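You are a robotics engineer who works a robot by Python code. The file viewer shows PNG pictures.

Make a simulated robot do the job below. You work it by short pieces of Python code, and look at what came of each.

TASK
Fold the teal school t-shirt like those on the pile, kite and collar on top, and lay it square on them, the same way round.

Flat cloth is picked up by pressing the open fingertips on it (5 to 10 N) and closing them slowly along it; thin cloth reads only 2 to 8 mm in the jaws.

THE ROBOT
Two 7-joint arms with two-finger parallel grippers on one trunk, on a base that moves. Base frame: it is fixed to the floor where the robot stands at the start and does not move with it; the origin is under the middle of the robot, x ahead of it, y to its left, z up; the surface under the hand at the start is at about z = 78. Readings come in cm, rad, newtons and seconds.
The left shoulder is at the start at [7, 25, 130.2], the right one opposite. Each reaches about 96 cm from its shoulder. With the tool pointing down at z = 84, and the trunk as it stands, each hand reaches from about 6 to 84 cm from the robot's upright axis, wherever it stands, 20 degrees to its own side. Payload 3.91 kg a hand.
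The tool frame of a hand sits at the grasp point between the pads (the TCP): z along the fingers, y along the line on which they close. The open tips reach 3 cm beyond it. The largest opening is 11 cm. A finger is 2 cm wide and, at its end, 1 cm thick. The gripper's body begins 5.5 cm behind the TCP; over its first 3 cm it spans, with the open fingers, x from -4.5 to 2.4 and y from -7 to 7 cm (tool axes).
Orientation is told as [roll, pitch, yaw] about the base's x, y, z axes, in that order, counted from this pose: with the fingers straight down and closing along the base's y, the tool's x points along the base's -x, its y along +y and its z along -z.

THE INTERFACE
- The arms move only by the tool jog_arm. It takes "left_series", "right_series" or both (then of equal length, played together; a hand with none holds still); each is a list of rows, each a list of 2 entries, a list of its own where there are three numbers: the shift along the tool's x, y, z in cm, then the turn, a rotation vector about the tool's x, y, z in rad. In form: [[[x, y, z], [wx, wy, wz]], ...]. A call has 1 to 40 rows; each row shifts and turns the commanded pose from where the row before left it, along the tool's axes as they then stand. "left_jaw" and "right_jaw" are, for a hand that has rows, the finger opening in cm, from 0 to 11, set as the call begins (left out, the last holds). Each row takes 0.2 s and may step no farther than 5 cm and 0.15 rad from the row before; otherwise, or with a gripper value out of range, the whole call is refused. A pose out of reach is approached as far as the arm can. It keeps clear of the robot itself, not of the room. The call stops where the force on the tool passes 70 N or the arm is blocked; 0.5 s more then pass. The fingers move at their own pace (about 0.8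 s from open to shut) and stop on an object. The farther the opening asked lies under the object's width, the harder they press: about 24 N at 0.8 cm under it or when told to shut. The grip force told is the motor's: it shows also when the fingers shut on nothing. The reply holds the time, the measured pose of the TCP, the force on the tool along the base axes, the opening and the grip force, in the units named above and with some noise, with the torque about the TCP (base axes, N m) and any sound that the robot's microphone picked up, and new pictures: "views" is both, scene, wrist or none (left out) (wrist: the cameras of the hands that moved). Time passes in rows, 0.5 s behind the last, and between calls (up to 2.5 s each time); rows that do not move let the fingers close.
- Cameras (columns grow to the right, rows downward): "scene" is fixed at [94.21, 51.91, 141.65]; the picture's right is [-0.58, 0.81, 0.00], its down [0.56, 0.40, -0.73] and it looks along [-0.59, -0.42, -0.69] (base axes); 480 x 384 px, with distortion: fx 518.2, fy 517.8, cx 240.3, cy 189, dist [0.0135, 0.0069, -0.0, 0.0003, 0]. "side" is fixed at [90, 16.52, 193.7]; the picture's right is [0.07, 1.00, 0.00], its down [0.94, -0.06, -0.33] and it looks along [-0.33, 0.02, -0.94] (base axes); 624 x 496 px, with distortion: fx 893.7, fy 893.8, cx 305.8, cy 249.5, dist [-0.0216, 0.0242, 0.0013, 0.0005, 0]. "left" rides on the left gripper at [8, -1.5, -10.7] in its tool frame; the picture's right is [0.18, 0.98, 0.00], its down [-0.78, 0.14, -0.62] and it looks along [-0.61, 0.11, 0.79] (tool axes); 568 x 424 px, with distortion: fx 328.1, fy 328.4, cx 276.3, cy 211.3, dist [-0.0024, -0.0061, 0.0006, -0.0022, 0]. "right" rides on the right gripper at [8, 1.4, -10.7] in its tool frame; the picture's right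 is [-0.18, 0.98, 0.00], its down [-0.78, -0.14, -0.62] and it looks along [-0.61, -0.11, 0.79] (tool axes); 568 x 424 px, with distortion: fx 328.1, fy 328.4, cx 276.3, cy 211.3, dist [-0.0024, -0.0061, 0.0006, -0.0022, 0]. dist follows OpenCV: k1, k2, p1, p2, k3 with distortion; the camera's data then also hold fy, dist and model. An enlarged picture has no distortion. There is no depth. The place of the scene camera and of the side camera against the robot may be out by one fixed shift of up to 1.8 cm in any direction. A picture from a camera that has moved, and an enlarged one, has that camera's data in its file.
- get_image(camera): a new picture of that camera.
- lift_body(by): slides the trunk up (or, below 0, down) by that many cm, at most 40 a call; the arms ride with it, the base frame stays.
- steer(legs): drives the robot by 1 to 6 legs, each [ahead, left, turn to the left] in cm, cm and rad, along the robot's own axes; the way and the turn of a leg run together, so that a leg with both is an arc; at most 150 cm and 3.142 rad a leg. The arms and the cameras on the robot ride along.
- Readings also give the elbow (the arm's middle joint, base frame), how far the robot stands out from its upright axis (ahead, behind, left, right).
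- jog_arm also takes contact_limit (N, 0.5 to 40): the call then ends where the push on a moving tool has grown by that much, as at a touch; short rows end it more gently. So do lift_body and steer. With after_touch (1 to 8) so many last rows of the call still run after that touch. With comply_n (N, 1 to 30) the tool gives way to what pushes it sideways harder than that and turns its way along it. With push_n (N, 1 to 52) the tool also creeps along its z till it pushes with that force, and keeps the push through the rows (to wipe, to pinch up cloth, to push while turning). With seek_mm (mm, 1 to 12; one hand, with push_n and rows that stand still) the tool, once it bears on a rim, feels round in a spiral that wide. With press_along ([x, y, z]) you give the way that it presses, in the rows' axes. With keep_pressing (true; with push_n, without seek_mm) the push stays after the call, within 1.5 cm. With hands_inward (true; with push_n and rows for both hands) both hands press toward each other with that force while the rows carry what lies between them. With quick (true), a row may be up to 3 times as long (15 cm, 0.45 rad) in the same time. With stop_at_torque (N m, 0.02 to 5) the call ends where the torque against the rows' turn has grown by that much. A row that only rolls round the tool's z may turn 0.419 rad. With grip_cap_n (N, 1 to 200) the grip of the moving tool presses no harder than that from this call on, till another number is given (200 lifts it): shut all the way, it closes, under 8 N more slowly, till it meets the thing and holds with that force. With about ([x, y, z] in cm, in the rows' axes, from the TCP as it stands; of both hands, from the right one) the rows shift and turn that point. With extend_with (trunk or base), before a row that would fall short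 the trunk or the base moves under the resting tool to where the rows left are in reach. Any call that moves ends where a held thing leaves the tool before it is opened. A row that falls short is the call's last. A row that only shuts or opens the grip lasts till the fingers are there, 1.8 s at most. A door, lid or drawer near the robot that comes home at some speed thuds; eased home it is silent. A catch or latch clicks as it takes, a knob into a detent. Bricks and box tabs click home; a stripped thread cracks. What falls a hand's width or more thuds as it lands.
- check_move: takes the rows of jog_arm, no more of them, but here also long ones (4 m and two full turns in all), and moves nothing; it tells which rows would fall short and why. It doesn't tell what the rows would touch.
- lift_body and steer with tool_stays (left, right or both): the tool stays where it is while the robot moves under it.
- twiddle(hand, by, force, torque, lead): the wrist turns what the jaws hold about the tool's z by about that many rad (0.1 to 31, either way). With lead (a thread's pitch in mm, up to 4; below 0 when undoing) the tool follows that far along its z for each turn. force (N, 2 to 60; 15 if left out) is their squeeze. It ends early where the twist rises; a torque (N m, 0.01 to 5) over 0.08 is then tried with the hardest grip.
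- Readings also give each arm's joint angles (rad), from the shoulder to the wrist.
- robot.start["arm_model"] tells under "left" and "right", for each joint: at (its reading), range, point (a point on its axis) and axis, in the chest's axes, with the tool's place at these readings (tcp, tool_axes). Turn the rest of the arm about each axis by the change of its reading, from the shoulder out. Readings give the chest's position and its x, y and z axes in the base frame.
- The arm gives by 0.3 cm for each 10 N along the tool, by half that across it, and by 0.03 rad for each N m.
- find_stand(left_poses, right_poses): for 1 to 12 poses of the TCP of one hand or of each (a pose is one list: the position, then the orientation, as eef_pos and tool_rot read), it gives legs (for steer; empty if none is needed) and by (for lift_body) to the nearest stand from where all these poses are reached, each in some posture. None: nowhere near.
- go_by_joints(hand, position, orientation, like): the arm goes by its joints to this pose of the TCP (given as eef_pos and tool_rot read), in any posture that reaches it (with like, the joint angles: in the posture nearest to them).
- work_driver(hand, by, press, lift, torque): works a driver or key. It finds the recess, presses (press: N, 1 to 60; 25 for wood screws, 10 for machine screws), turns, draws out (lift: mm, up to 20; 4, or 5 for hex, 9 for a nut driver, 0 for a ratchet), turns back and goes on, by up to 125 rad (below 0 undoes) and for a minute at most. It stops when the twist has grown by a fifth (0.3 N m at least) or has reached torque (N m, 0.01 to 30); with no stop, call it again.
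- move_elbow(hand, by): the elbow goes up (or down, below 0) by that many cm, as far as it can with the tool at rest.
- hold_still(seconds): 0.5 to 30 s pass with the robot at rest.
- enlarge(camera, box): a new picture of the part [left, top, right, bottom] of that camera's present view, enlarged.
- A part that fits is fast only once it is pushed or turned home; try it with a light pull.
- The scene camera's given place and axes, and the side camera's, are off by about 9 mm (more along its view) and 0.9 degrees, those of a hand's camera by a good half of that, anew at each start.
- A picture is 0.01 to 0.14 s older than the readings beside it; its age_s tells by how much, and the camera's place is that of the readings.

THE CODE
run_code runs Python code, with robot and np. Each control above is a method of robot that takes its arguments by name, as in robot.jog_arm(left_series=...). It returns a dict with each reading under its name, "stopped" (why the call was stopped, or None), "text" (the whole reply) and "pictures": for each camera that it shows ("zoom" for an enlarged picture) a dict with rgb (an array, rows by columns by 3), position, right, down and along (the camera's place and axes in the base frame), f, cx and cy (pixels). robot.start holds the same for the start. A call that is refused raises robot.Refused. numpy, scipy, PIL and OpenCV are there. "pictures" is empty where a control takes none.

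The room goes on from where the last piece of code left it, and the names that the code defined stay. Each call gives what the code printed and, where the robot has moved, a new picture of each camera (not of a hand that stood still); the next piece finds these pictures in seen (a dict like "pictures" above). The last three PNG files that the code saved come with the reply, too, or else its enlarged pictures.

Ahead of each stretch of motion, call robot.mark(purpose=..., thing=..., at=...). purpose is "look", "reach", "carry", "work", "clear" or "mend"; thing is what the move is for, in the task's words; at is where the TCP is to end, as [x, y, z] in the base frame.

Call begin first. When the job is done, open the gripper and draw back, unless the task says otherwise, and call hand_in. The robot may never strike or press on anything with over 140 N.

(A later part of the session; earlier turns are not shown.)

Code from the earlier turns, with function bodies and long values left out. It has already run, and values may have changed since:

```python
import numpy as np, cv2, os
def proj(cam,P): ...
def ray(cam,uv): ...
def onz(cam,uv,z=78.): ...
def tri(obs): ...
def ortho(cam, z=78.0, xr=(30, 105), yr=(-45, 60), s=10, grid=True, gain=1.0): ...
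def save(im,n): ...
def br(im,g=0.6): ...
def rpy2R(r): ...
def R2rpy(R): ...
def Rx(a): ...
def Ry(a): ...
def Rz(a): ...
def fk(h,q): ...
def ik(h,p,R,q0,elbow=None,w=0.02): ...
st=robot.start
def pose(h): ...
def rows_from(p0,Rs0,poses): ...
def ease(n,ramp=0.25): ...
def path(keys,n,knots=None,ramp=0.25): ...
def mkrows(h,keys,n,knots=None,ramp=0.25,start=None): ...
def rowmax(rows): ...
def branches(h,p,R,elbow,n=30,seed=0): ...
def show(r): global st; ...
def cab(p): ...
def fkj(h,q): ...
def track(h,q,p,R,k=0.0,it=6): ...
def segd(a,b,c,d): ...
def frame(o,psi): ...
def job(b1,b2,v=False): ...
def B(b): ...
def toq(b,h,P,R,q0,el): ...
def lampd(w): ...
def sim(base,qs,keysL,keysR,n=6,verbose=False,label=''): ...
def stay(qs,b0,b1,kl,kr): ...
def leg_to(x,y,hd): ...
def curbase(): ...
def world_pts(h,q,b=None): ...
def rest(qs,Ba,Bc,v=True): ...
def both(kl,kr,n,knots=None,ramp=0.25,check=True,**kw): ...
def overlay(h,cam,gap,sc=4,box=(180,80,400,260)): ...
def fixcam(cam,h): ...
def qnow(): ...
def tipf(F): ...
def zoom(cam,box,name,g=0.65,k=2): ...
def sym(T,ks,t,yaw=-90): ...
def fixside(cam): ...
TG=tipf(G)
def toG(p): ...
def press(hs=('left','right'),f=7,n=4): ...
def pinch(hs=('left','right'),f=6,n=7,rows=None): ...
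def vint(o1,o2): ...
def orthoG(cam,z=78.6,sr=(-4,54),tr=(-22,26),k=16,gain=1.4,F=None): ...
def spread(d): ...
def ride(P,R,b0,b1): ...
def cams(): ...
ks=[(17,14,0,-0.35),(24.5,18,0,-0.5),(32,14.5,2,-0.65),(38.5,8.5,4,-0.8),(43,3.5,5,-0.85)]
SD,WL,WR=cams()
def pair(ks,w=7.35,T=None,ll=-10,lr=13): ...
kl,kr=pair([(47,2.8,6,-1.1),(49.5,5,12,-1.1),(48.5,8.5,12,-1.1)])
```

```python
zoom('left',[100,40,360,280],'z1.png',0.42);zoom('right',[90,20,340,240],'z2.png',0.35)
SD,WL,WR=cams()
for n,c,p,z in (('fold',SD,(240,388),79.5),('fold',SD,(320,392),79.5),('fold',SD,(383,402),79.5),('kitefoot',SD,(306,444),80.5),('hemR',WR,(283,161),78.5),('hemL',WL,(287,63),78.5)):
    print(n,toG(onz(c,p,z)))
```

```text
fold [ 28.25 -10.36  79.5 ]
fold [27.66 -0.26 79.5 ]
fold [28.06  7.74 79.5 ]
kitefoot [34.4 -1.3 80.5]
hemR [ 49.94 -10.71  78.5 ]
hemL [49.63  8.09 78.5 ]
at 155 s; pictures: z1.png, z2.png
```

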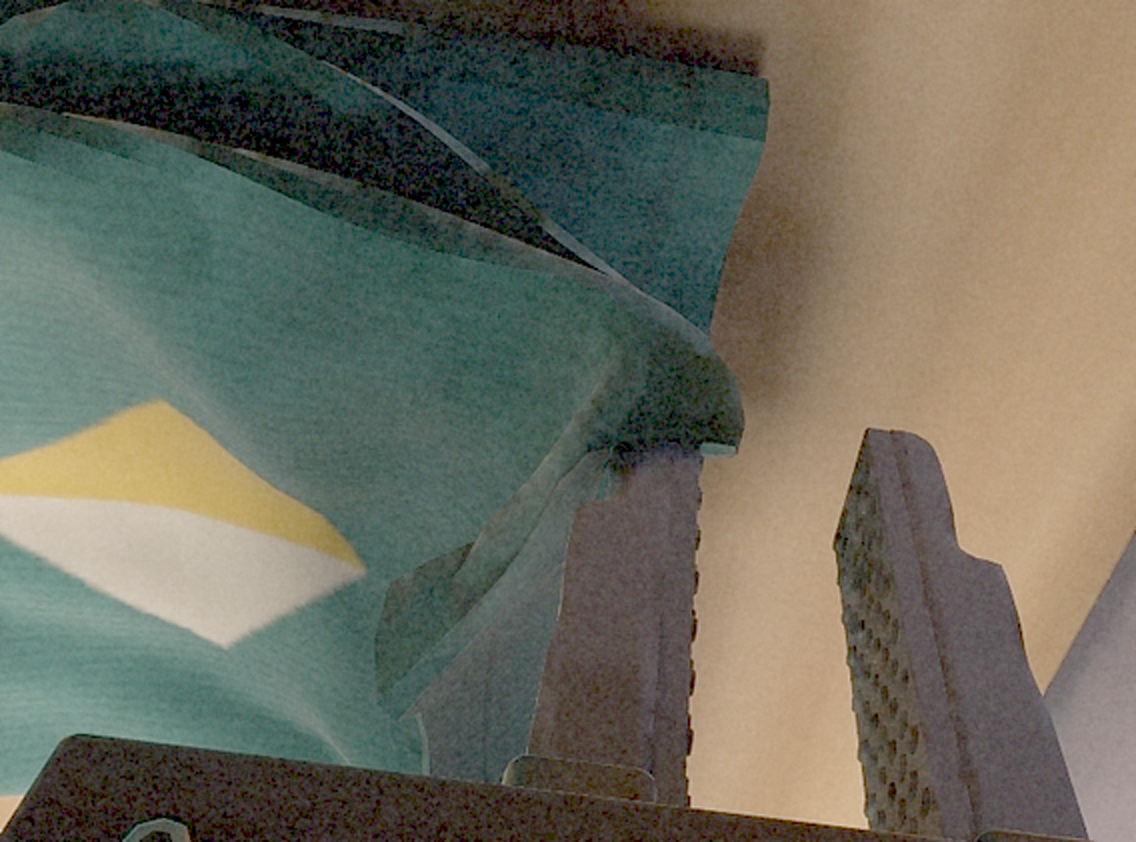

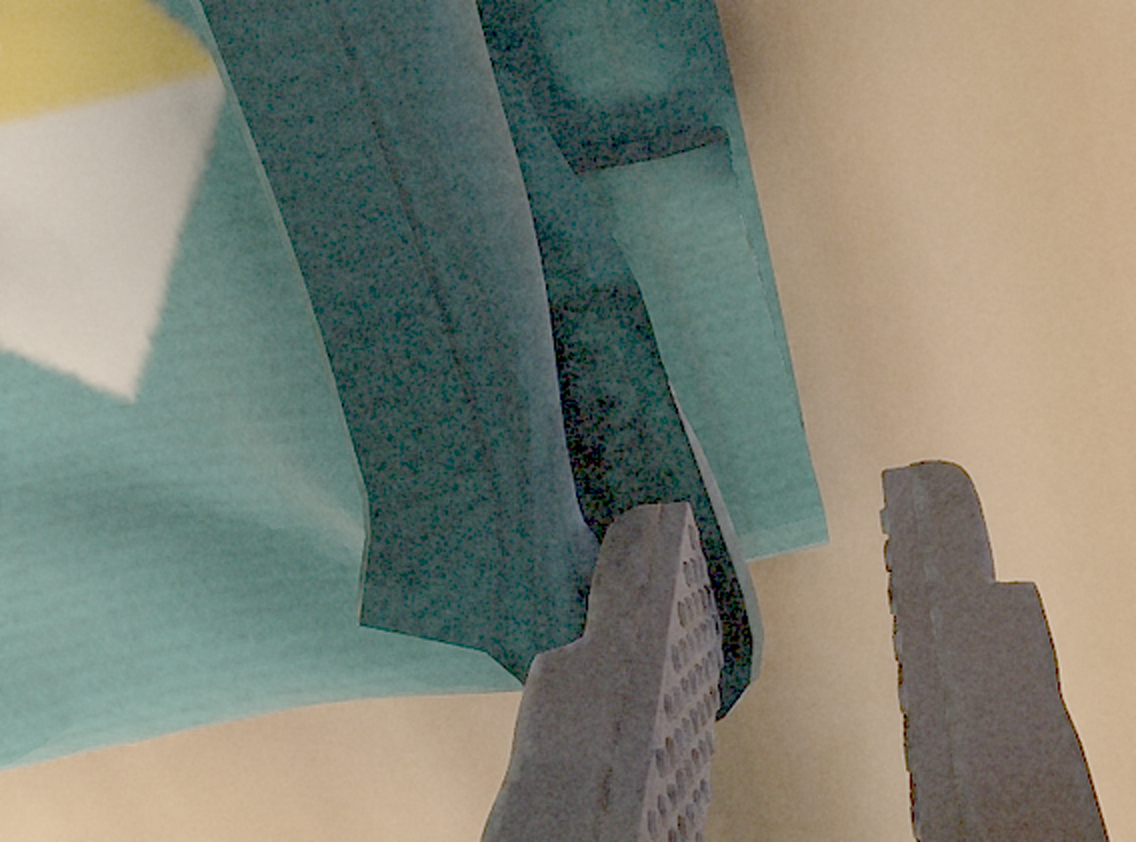

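```python
def pairw(ks,T=None):
    T=T or TG
    return [T(s,c+w,h,-90,f,-l) for s,h,f,c,w,l in ks],[T(s,c-w,h,-90,f,l+3) for s,h,f,c,w,l in ks]
kl,kr=pairw([(47.3,3,4,-1.2,7.2,10),(46.9,2.0,0,-1.2,6.3,13),(46.7,3,0,-1.2,5.5,15),(46.4,7,0,-1.2,5.4,15)])
robot.mark(purpose='mend',thing='collar of the teal t-shirt caught on the fingers',at=list(kl[-1][0]))
r=both(kl,kr,14,knots=[0,0.35,0.52,0.7,1],ramp=0.15)
```

```text
[(np.float64(1.44), np.float64(0.041)), (np.float64(1.44), np.float64(0.041))]
t 158.7 stopped None
left [88.09 21.91 87.88] [  0.11 -14.61 -99.81] F [-0.1, -1.4, -0.1] gap 2.15 0.0 elb [54.8, 37.01, 118.29] cab 16.1 q [1.426, 0.311, -1.82, 0.993, 1.88, -1.206, -1.471]
right [85.93  9.59 87.9 ] [   0.11   17.82 -100.21] F [-0.2, 0.1, 0.0] gap 2.17 0.0 elb [76.1, -32.11, 111.09] cab 83.1 q [1.215, 0.353, -1.508, 1.41, -1.899, 1.145, 0.005]
base [23.66, -11.26, 0.33] chest [24.14, -10.92, 124.28]
  > left joints allow a turn about the tool's z of: [1.396, -4.712]
  > right joints allow a turn about the tool's z of: [3.142, -2.967]
  > stops so far: 1
at 159 s; pictures: scene, right, left, side
```

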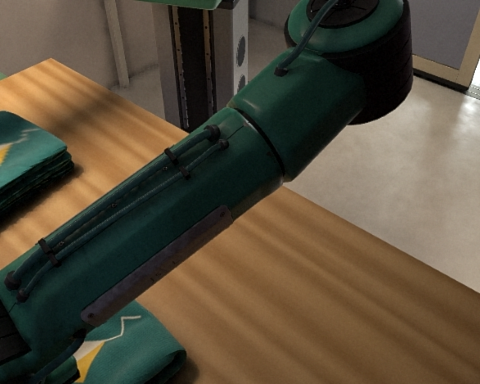

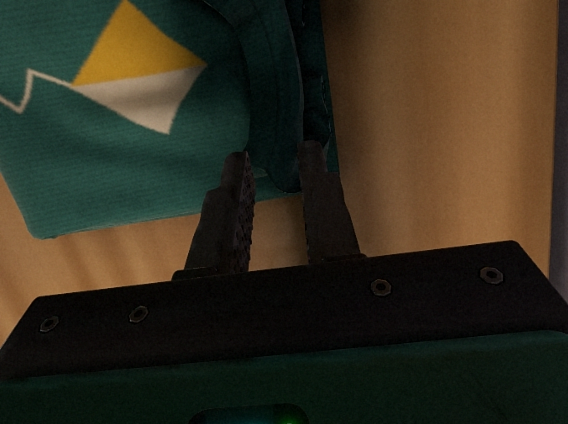

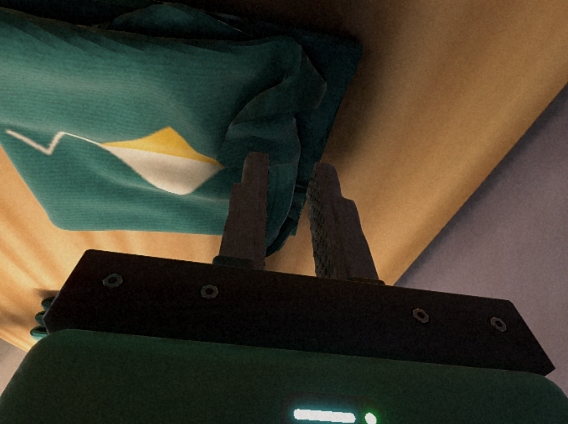

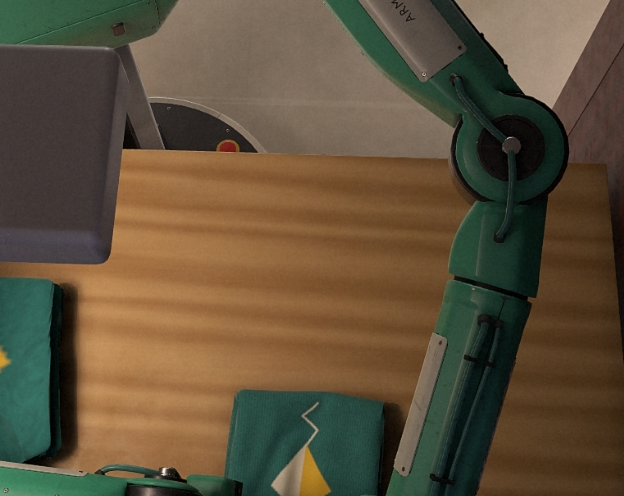

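```python
zoom('left',[90,0,400,280],'z1.png',0.42);zoom('right',[130,0,400,220],'z2.png',0.35)
SD,WL,WR=cams()
kw=dict(z=80.3,sr=(25,56),tr=(-14,12),k=20)
save(np.hstack([orthoG(WL,gain=2,**kw),orthoG(WR,gain=2.6,**kw),orthoG(SD,**kw)]),'z3.png')
print('kite top',tri([(WL,(222,166)),(WR,(207,64))]),'foot',tri([(WL,(101,143)),(WR,(72,83))]),'white corner',tri([(WL,(186,196)),(WR,(169,134))]))
```

```text
kite top (array([83.55, 16.45, 79.72]), [array([ 1.8, -0.1]), array([-2. ,  0.6])]) foot (array([75.62, 18.31, 79.87]), [array([-1.8,  0.4]), array([ 2. , -0.3])]) white corner (array([80.15, 13.54, 80.22]), [array([-3. ,  0.7]), array([ 3.6, -1.1])])
at 159 s; pictures: z1.png, z2.png, z3.png
```

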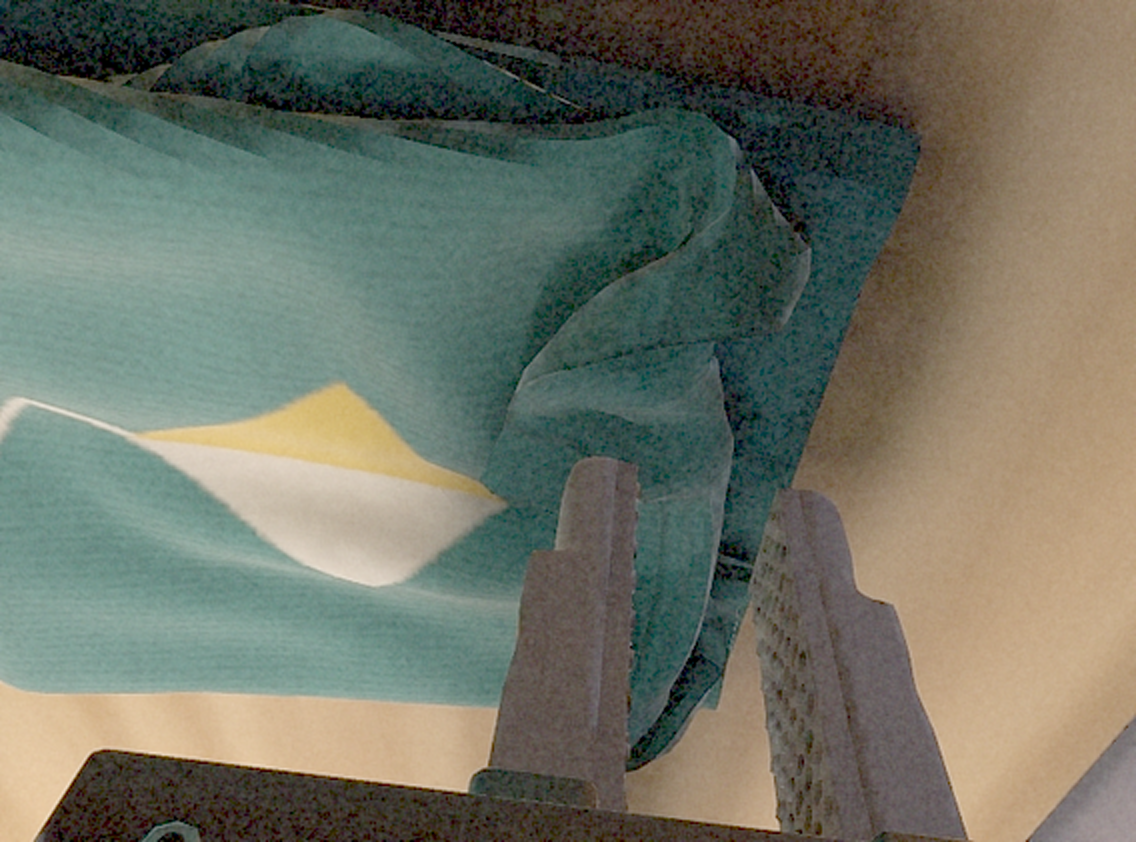

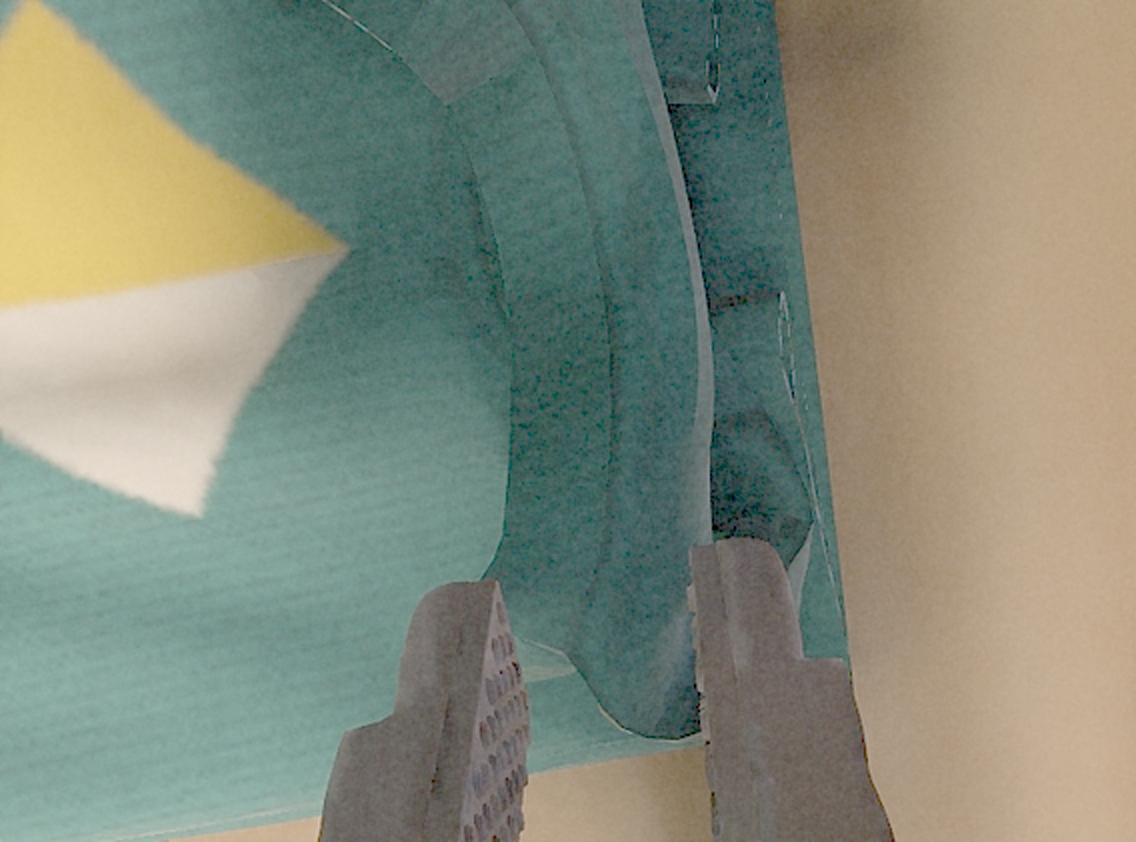

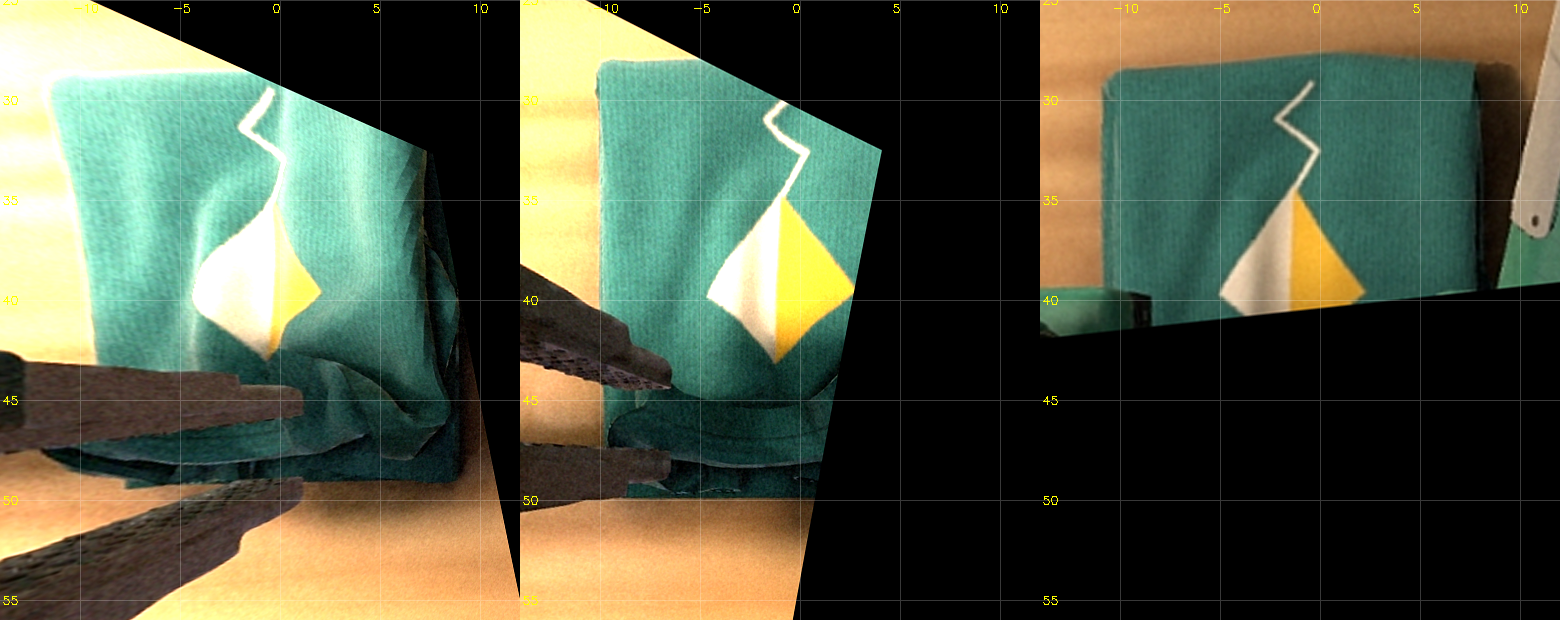

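```python
kl,kr=pairw([(42,5.5,5,-1.2,5.4,15),(40.4,3,7,-1.2,5.4,15),(40.5,1.3,7,-1.2,5.4,15)])
robot.mark(purpose='work',thing='smooth the collar of the teal t-shirt',at=list(kl[-1][0]))
r=both(kl,kr,8,ramp=0.25,left_jaw=1.3,right_jaw=1.3)
r=press(f=4.5,n=7)
assert min(st['left_contact_force'][2],st['right_contact_force'][2])>2
r=robot.jog_arm(left_series=spread(4.85),right_series=spread(4.85),push_n=4.5,left_jaw=11,right_jaw=11);show(r)
```

```text
[(np.float64(1.53), np.float64(0.025)), (np.float64(1.53), np.float64(0.025))]
t 160.7 stopped None
left [81.86 23.03 82.35] [   6.88  -15.47 -100.38] F [-0.6, -0.5, 3.6] gap 1.25 0.1 elb [49.61, 42.72, 116.08] cab 10.9 q [1.356, 0.497, -1.854, 1.283, 1.751, -0.96, -1.367]
right [79.65 10.79 82.16] [  6.88  18.16 -99.92] F [-0.1, 0.1, 0.7] gap 1.27 0.0 elb [74.81, -31.11, 107.79] cab 82.2 q [1.133, 0.316, -1.606, 1.525, -2.189, 1.105, 0.274]
base [23.66, -11.26, 0.33] chest [24.0, -10.9, 124.29]
  > left joints allow a turn about the tool's z of: [1.571, -4.712]
  > right joints allow a turn about the tool's z of: [3.316, -3.665]
  > stops so far: 1
t 162.5 stopped None
left [81.87 23.03 82.32] [   6.88  -15.47 -100.38] F [-0.7, -0.1, 4.2] gap 1.25 0.3 elb [49.61, 42.6, 116.0] cab 11.0 q [1.354, 0.496, -1.854, 1.279, 1.751, -0.962, -1.368]
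right [79.73 10.91 81.76] [  6.88  18.16 -99.92] F [-1.0, -0.9, 4.5] gap 1.27 0.0 elb [74.7, -30.9, 107.63] cab 82.0 q [1.127, 0.311, -1.607, 1.511, -2.189, 1.098, 0.269]
base [23.66, -11.27, 0.33] chest [23.97, -10.93, 124.28]
  > left_mean force: [-0.85, -0.27, 4.23]
  > right_mean force: [-0.35, -0.47, 2.19]
  > left joints allow a turn about the tool's z of: [1.571, -4.712]
  > right joints allow a turn about the tool's z of: [3.316, -3.665]
  > stops so far: 1
t 163.8 stopped None
left [86.52 22.34 82.87] [  6.59 -15.3  -99.92] F [-1.9, -0.5, 4.1] gap 11.0 0.0 elb [52.5, 39.09, 115.21] cab 14.2 q [1.339, 0.38, -1.801, 1.082, 1.791, -1.028, -1.445]
right [84.31  9.92 82.28] [  6.47  18.51 -99.87] F [-1.2, 0.3, 3.3] gap 11.0 0.7 elb [75.1, -31.53, 108.5] cab 82.6 q [1.147, 0.328, -1.58, 1.419, -2.107, 1.059, 0.138]
base [23.65, -11.26, 0.33] chest [23.98, -10.93, 124.28]
  > left joints allow a turn about the tool's z of: [1.396, -4.712]
  > right joints allow a turn about the tool's z of: [3.491, -3.316]
  > stops so far: 1
at 164 s; pictures: scene, right, left, side
```

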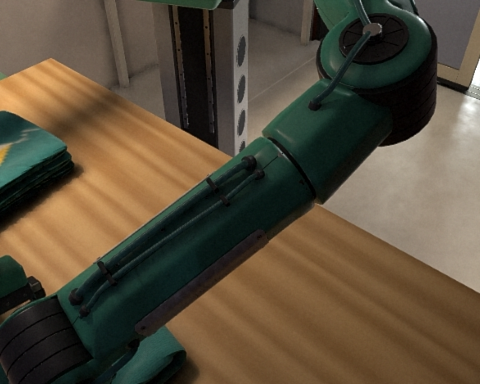

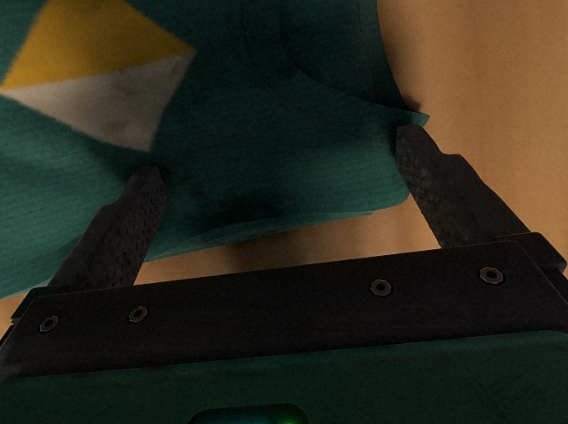

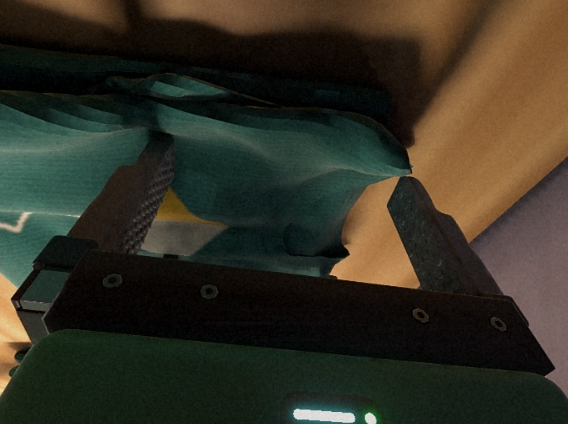

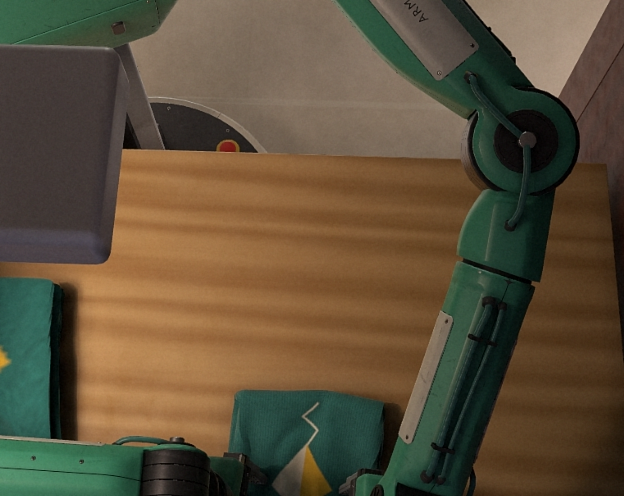

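```python
kl,kr=pairw([(45,6,5,-1.2,5.8,14),(39,14,5,-1.2,6.8,10)])
robot.mark(purpose='reach',thing='folded edge of the teal t-shirt',at=list(TG(30,5.5,1,-90,0,-10)[0]))
r=both(kl,kr,8,ramp=0.3)
```

```text
[(np.float64(2.42), np.float64(0.017)), (np.float64(2.51), np.float64(0.017))]
t 165.8 stopped None
left [80.7  24.4  94.73] [   5.39   -9.97 -100.38] F [0.2, -1.0, 0.1] gap 11.0 0.0 elb [48.0, 45.28, 123.7] cab 8.5 q [1.566, 0.583, -1.841, 1.487, 1.723, -1.143, -1.218]
right [78.24  9.92 94.72] [   5.5    12.72 -100.27] F [0.0, 0.1, -0.1] gap 11.0 0.0 elb [77.11, -31.1, 114.5] cab 82.0 q [1.309, 0.335, -1.527, 1.681, -1.983, 1.368, 0.311]
base [23.66, -11.27, 0.33] chest [24.08, -10.88, 124.35]
  > left joints allow a turn about the tool's z of: [1.745, -4.538]
  > right joints allow a turn about the tool's z of: [3.316, -3.316]
  > stops so far: 1
at 166 s; pictures: scene, right, left, side
```

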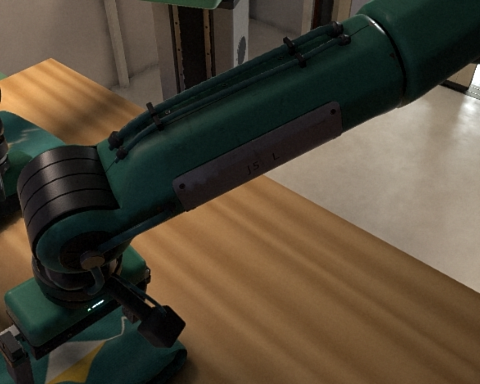

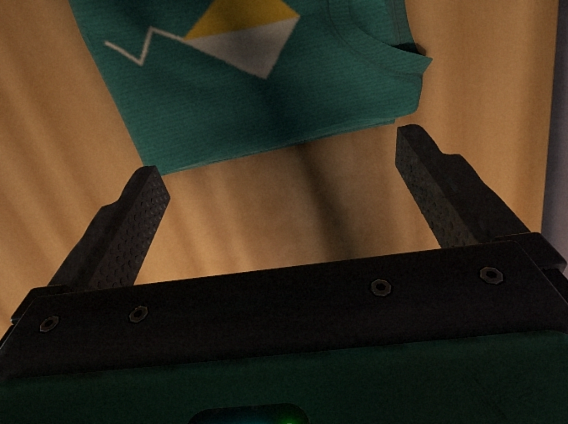

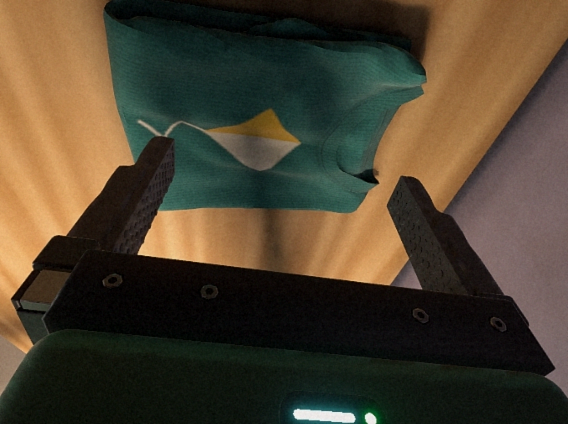

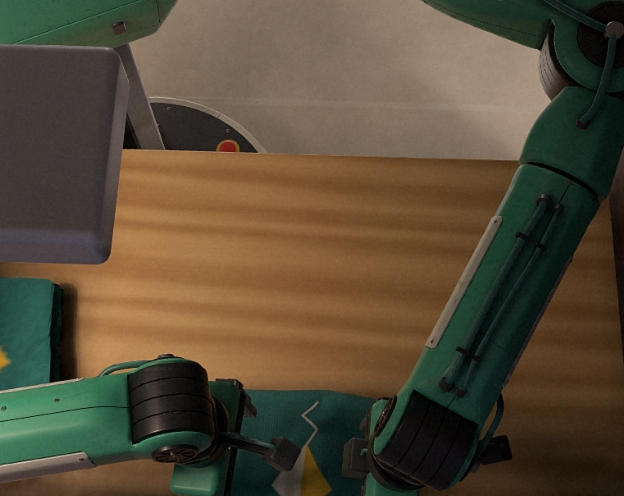

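```python
zoom('left',[85,0,445,230],'z1.png',0.5);zoom('right',[60,0,450,200],'z2.png',0.45)
SD,WL,WR=cams()
kw=dict(z=80.0,sr=(24,57),tr=(-14,12),k=20)
save(np.hstack([orthoG(WL,gain=2,**kw),orthoG(WR,gain=2.2,**kw)]),'z3.png')
for n,a,b in (('kite top',(301,143),(299,17)),('white',(261,171),(266,79)),('foot',(206,130),(186,37)),('tail',(138,121),(105,42)),('neckR',(378,183),(433,58))):
    P,e=tri([(WL,a),(WR,b)]);print(n,toG(P),e)
```

```text
kite top [42.81 -1.1  79.77] [array([1.4, 0.1]), array([-1.6,  0.8])]
white [39.64 -4.68 79.98] [array([0.4, 0. ]), array([-0.4,  0.2])]
foot [34.49 -0.76 79.98] [array([ 1.5, -0.1]), array([-1.6,  0.6])]
tail [29.26 -0.03 80.94] [array([-0.3,  0.1]), array([ 0.3, -0.1])]
neckR [52.95 -5.95 78.62] [array([2.9, 0.7]), array([-4.1,  1.6])]
at 166 s; pictures: z1.png, z2.png, z3.png
```

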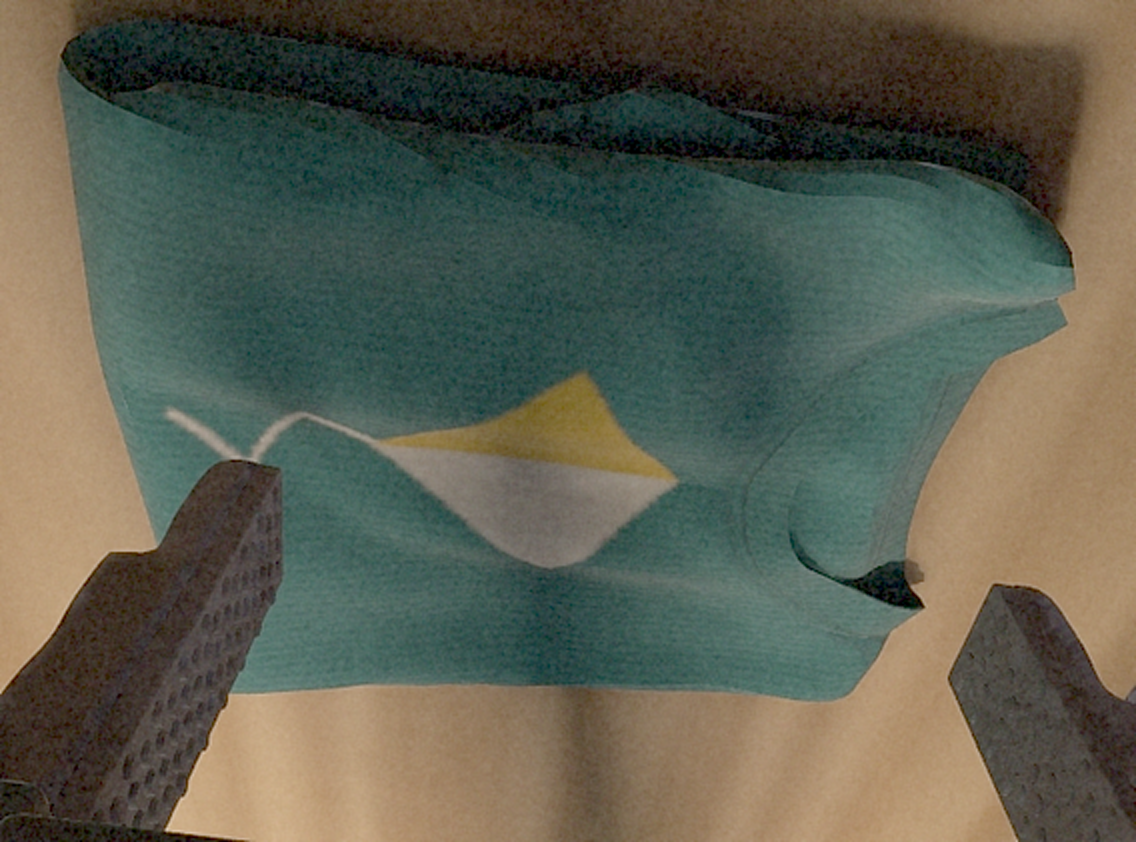

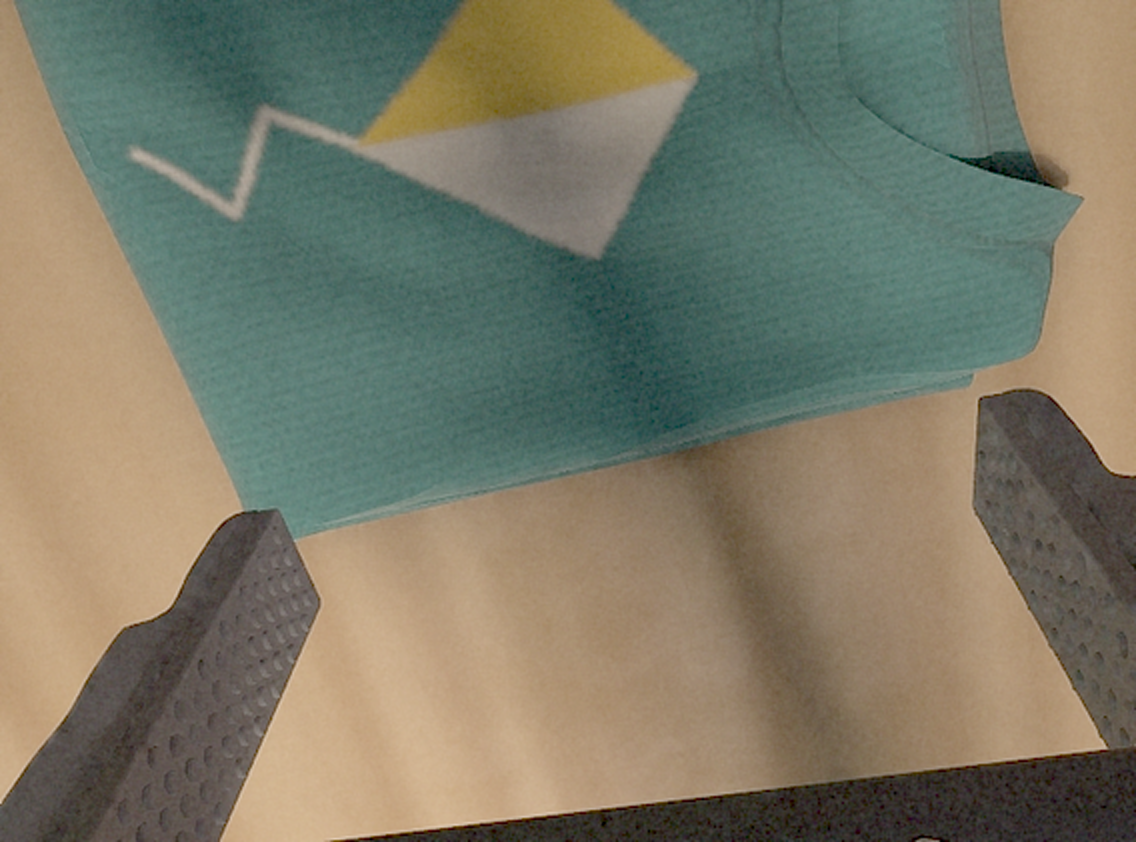

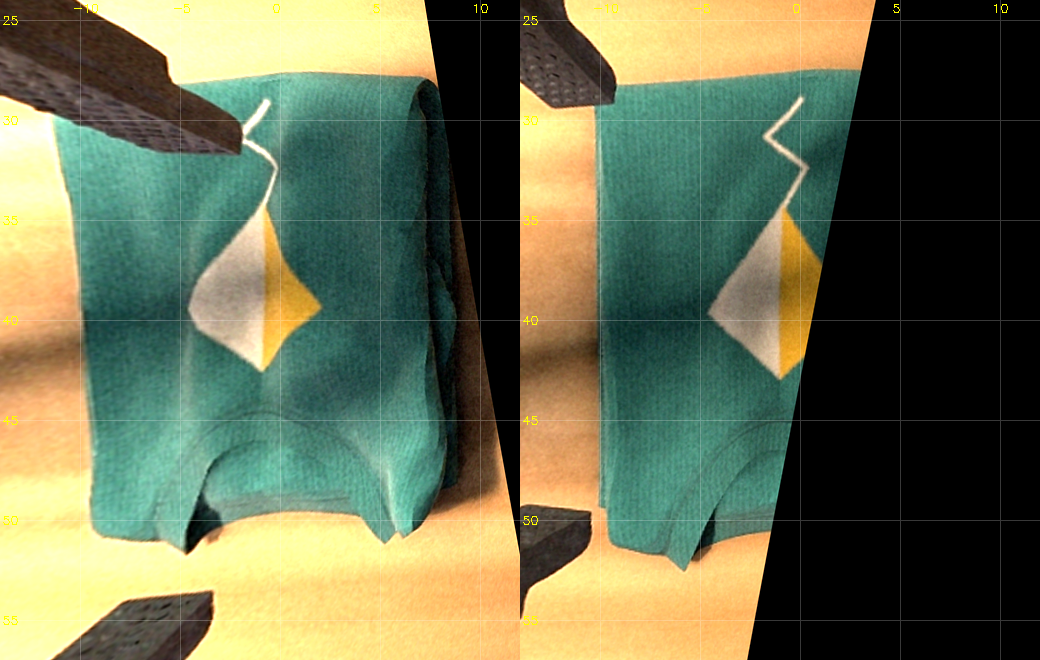

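```python
kl,kr=pairw([(32,7,4,-1.15,6.4,10),(30.0,3.6,3,-1.15,6.3,10),(30.0,1.4,3,-1.15,6.3,10)])
robot.mark(purpose='reach',thing='folded edge of the teal t-shirt',at=list(kl[-1][0]))
r=both(kl,kr,11,ramp=0.3,left_jaw=5.4,right_jaw=5.4)
r=press(f=7,n=6)
```

```text
[(np.float64(1.92), np.float64(0.008)), (np.float64(1.93), np.float64(0.008))]
t 168.5 stopped None
left [71.87 25.5  82.39] [  3.38 -10.2  -99.98] F [-0.4, -1.0, 0.3] gap 5.38 0.1 elb [44.1, 47.7, 118.41] cab 6.4 q [1.405, 0.688, -1.946, 1.625, 1.548, -0.969, -1.143]
right [69.41 11.93 82.35] [  3.09  13.01 -99.58] F [-0.3, 0.1, 0.3] gap 5.4 0.0 elb [74.1, -28.32, 107.01] cab 79.5 q [1.117, 0.243, -1.653, 1.667, -2.183, 1.248, 0.445]
base [23.66, -11.26, 0.33] chest [24.02, -10.85, 124.36]
  > left joints allow a turn about the tool's z of: [1.745, -4.189]
  > right joints allow a turn about the tool's z of: [3.142, -3.84]
  > stops so far: 1
t 169.9 stopped None
left [71.89 25.34 81.6 ] [  3.72 -10.08 -99.92] F [-0.2, 0.1, 5.5] gap 5.4 0.0 elb [44.2, 47.5, 117.79] cab 6.6 q [1.389, 0.681, -1.946, 1.614, 1.536, -0.955, -1.141]
right [69.49 12.14 81.49] [  3.27  13.01 -99.69] F [-0.8, -0.2, 4.0] gap 5.4 0.0 elb [73.88, -27.99, 106.59] cab 79.2 q [1.107, 0.234, -1.658, 1.644, -2.194, 1.236, 0.442]
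base [23.66, -11.26, 0.33] chest [23.93, -10.89, 124.37]
  > left_mean force: [0.02, -0.49, 2.25]
  > right_mean force: [-0.23, -0.11, 1.56]
  > left joints allow a turn about the tool's z of: [1.745, -4.189]
  > right joints allow a turn about the tool's z of: [3.142, -3.84]
  > stops so far: 1
at 170 s; pictures: scene, right, left, side
```

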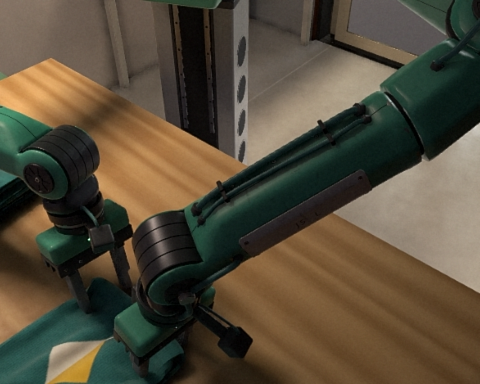

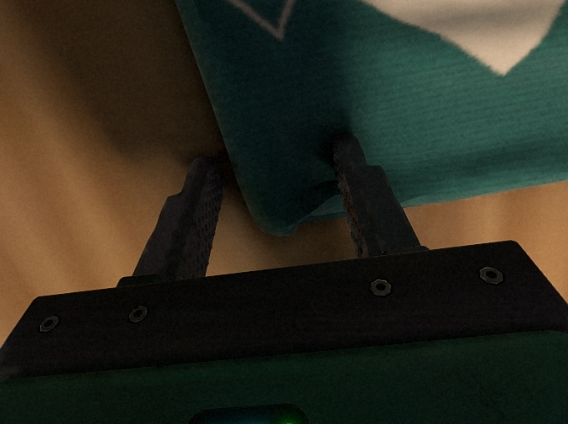

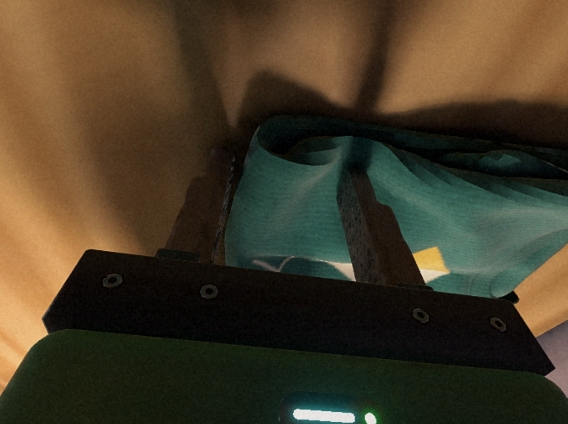

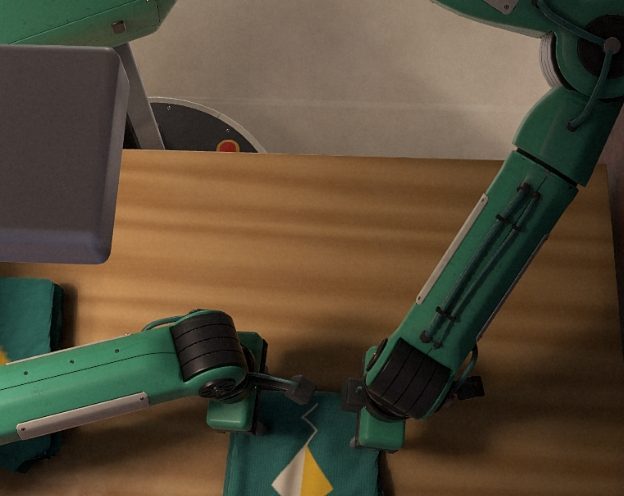

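```python
robot.mark(purpose='work',thing='pinch the folded edge of the teal t-shirt',at=list(pose('left')[0]))
r=pinch(f=6.5,n=8)
```

```text
t 175.5 stopped None
left [71.94 25.3  81.66] [  3.61 -10.2  -99.87] F [-0.5, -2.1, 6.6] gap 1.4 6.1 elb [44.2, 47.49, 117.7] cab 6.6 q [1.384, 0.681, -1.939, 1.613, 1.536, -0.96, -1.143]
right [69.54 12.22 81.57] [  3.5   13.06 -99.52] F [1.0, 0.1, 6.5] gap 1.25 5.9 elb [73.89, -27.9, 106.6] cab 79.1 q [1.107, 0.232, -1.656, 1.642, -2.196, 1.236, 0.436]
base [23.66, -11.27, 0.33] chest [23.91, -10.93, 124.36]
  > left_mean force: [-0.37, -1.68, 6.76]
  > right_mean force: [1.21, 0.21, 6.83]
  > left joints allow a turn about the tool's z of: [1.745, -4.189]
  > right joints allow a turn about the tool's z of: [3.142, -3.84]
  > stops so far: 1
at 176 s; pictures: scene, right, left, side
```

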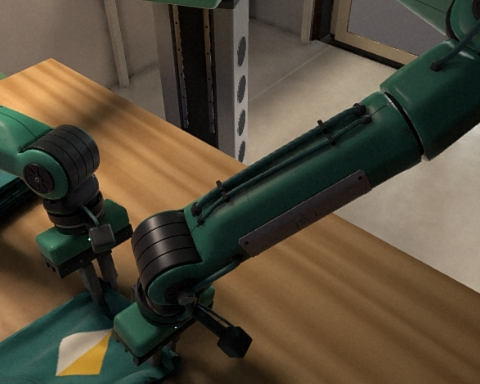

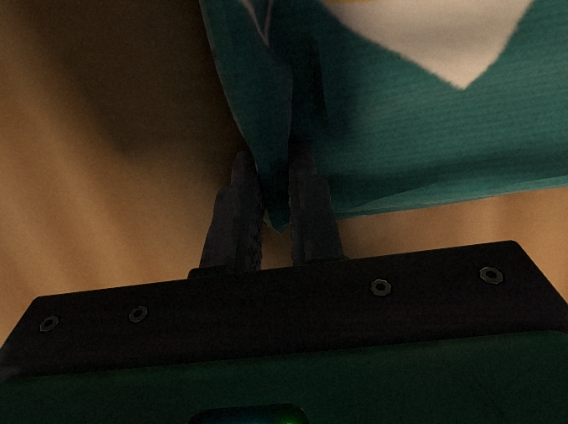

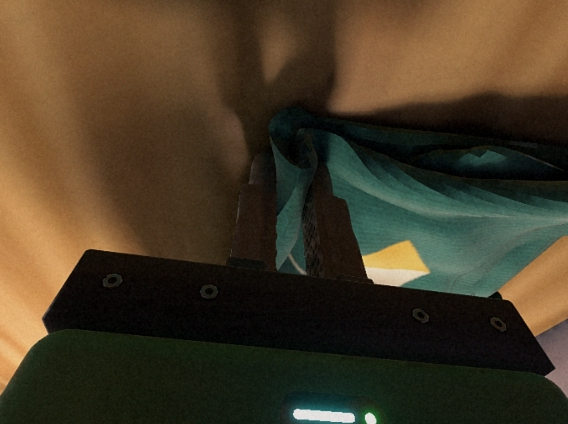

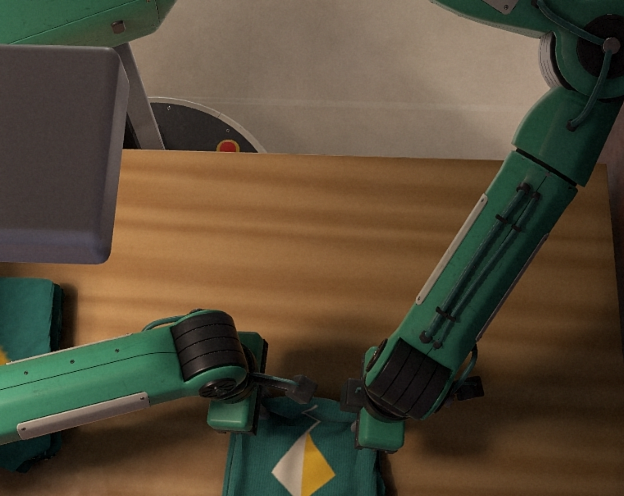

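```python
kl,kr=pairw([(33,6.5,3,-1.15,6.3,10),(40,18,3,-1.3,6.3,10),(43,28.5,0,-3,6.3,10)])
sim(B(curbase()),qnow(),kl,kr)
robot.mark(purpose='carry',thing='folded teal t-shirt to the pile',at=[55.5,-16.2,87])
r=both(kl,kr,19,ramp=0.3,left_jaw=0,right_jaw=0,grip_cap_n=20)
```

```text
{'errL': 0.0, 'errR': 0.0, 'cab': 6.8, 'arm': 13.3, 'lamp': 32.2, 'low': 20.2}
[(np.float64(2.12), np.float64(0.01)), (np.float64(2.13), np.float64(0.01))]
t 179.8 stopped None
left [ 84.65  21.26 108.95] [ -0.29  -9.91 -99.92] F [-0.1, -1.7, -1.1] gap 0.8 18.6 elb [51.82, 41.1, 129.69] cab 12.3 q [1.724, 0.438, -1.728, 1.311, 1.89, -1.461, -1.23]
right [ 82.33   7.74 108.95] [  -0.52   12.61 -100.38] F [-0.1, 1.1, -0.5] gap 0.85 18.5 elb [78.22, -32.9, 121.2] cab 83.7 q [1.475, 0.391, -1.353, 1.62, -1.681, 1.534, 0.15]
base [23.66, -11.26, 0.33] chest [24.11, -10.9, 124.28]
  > left joints allow a turn about the tool's z of: [1.745, -4.538]
  > right joints allow a turn about the tool's z of: [2.793, -3.142]
  > stops so far: 1
at 180 s; pictures: scene, right, left, side
```

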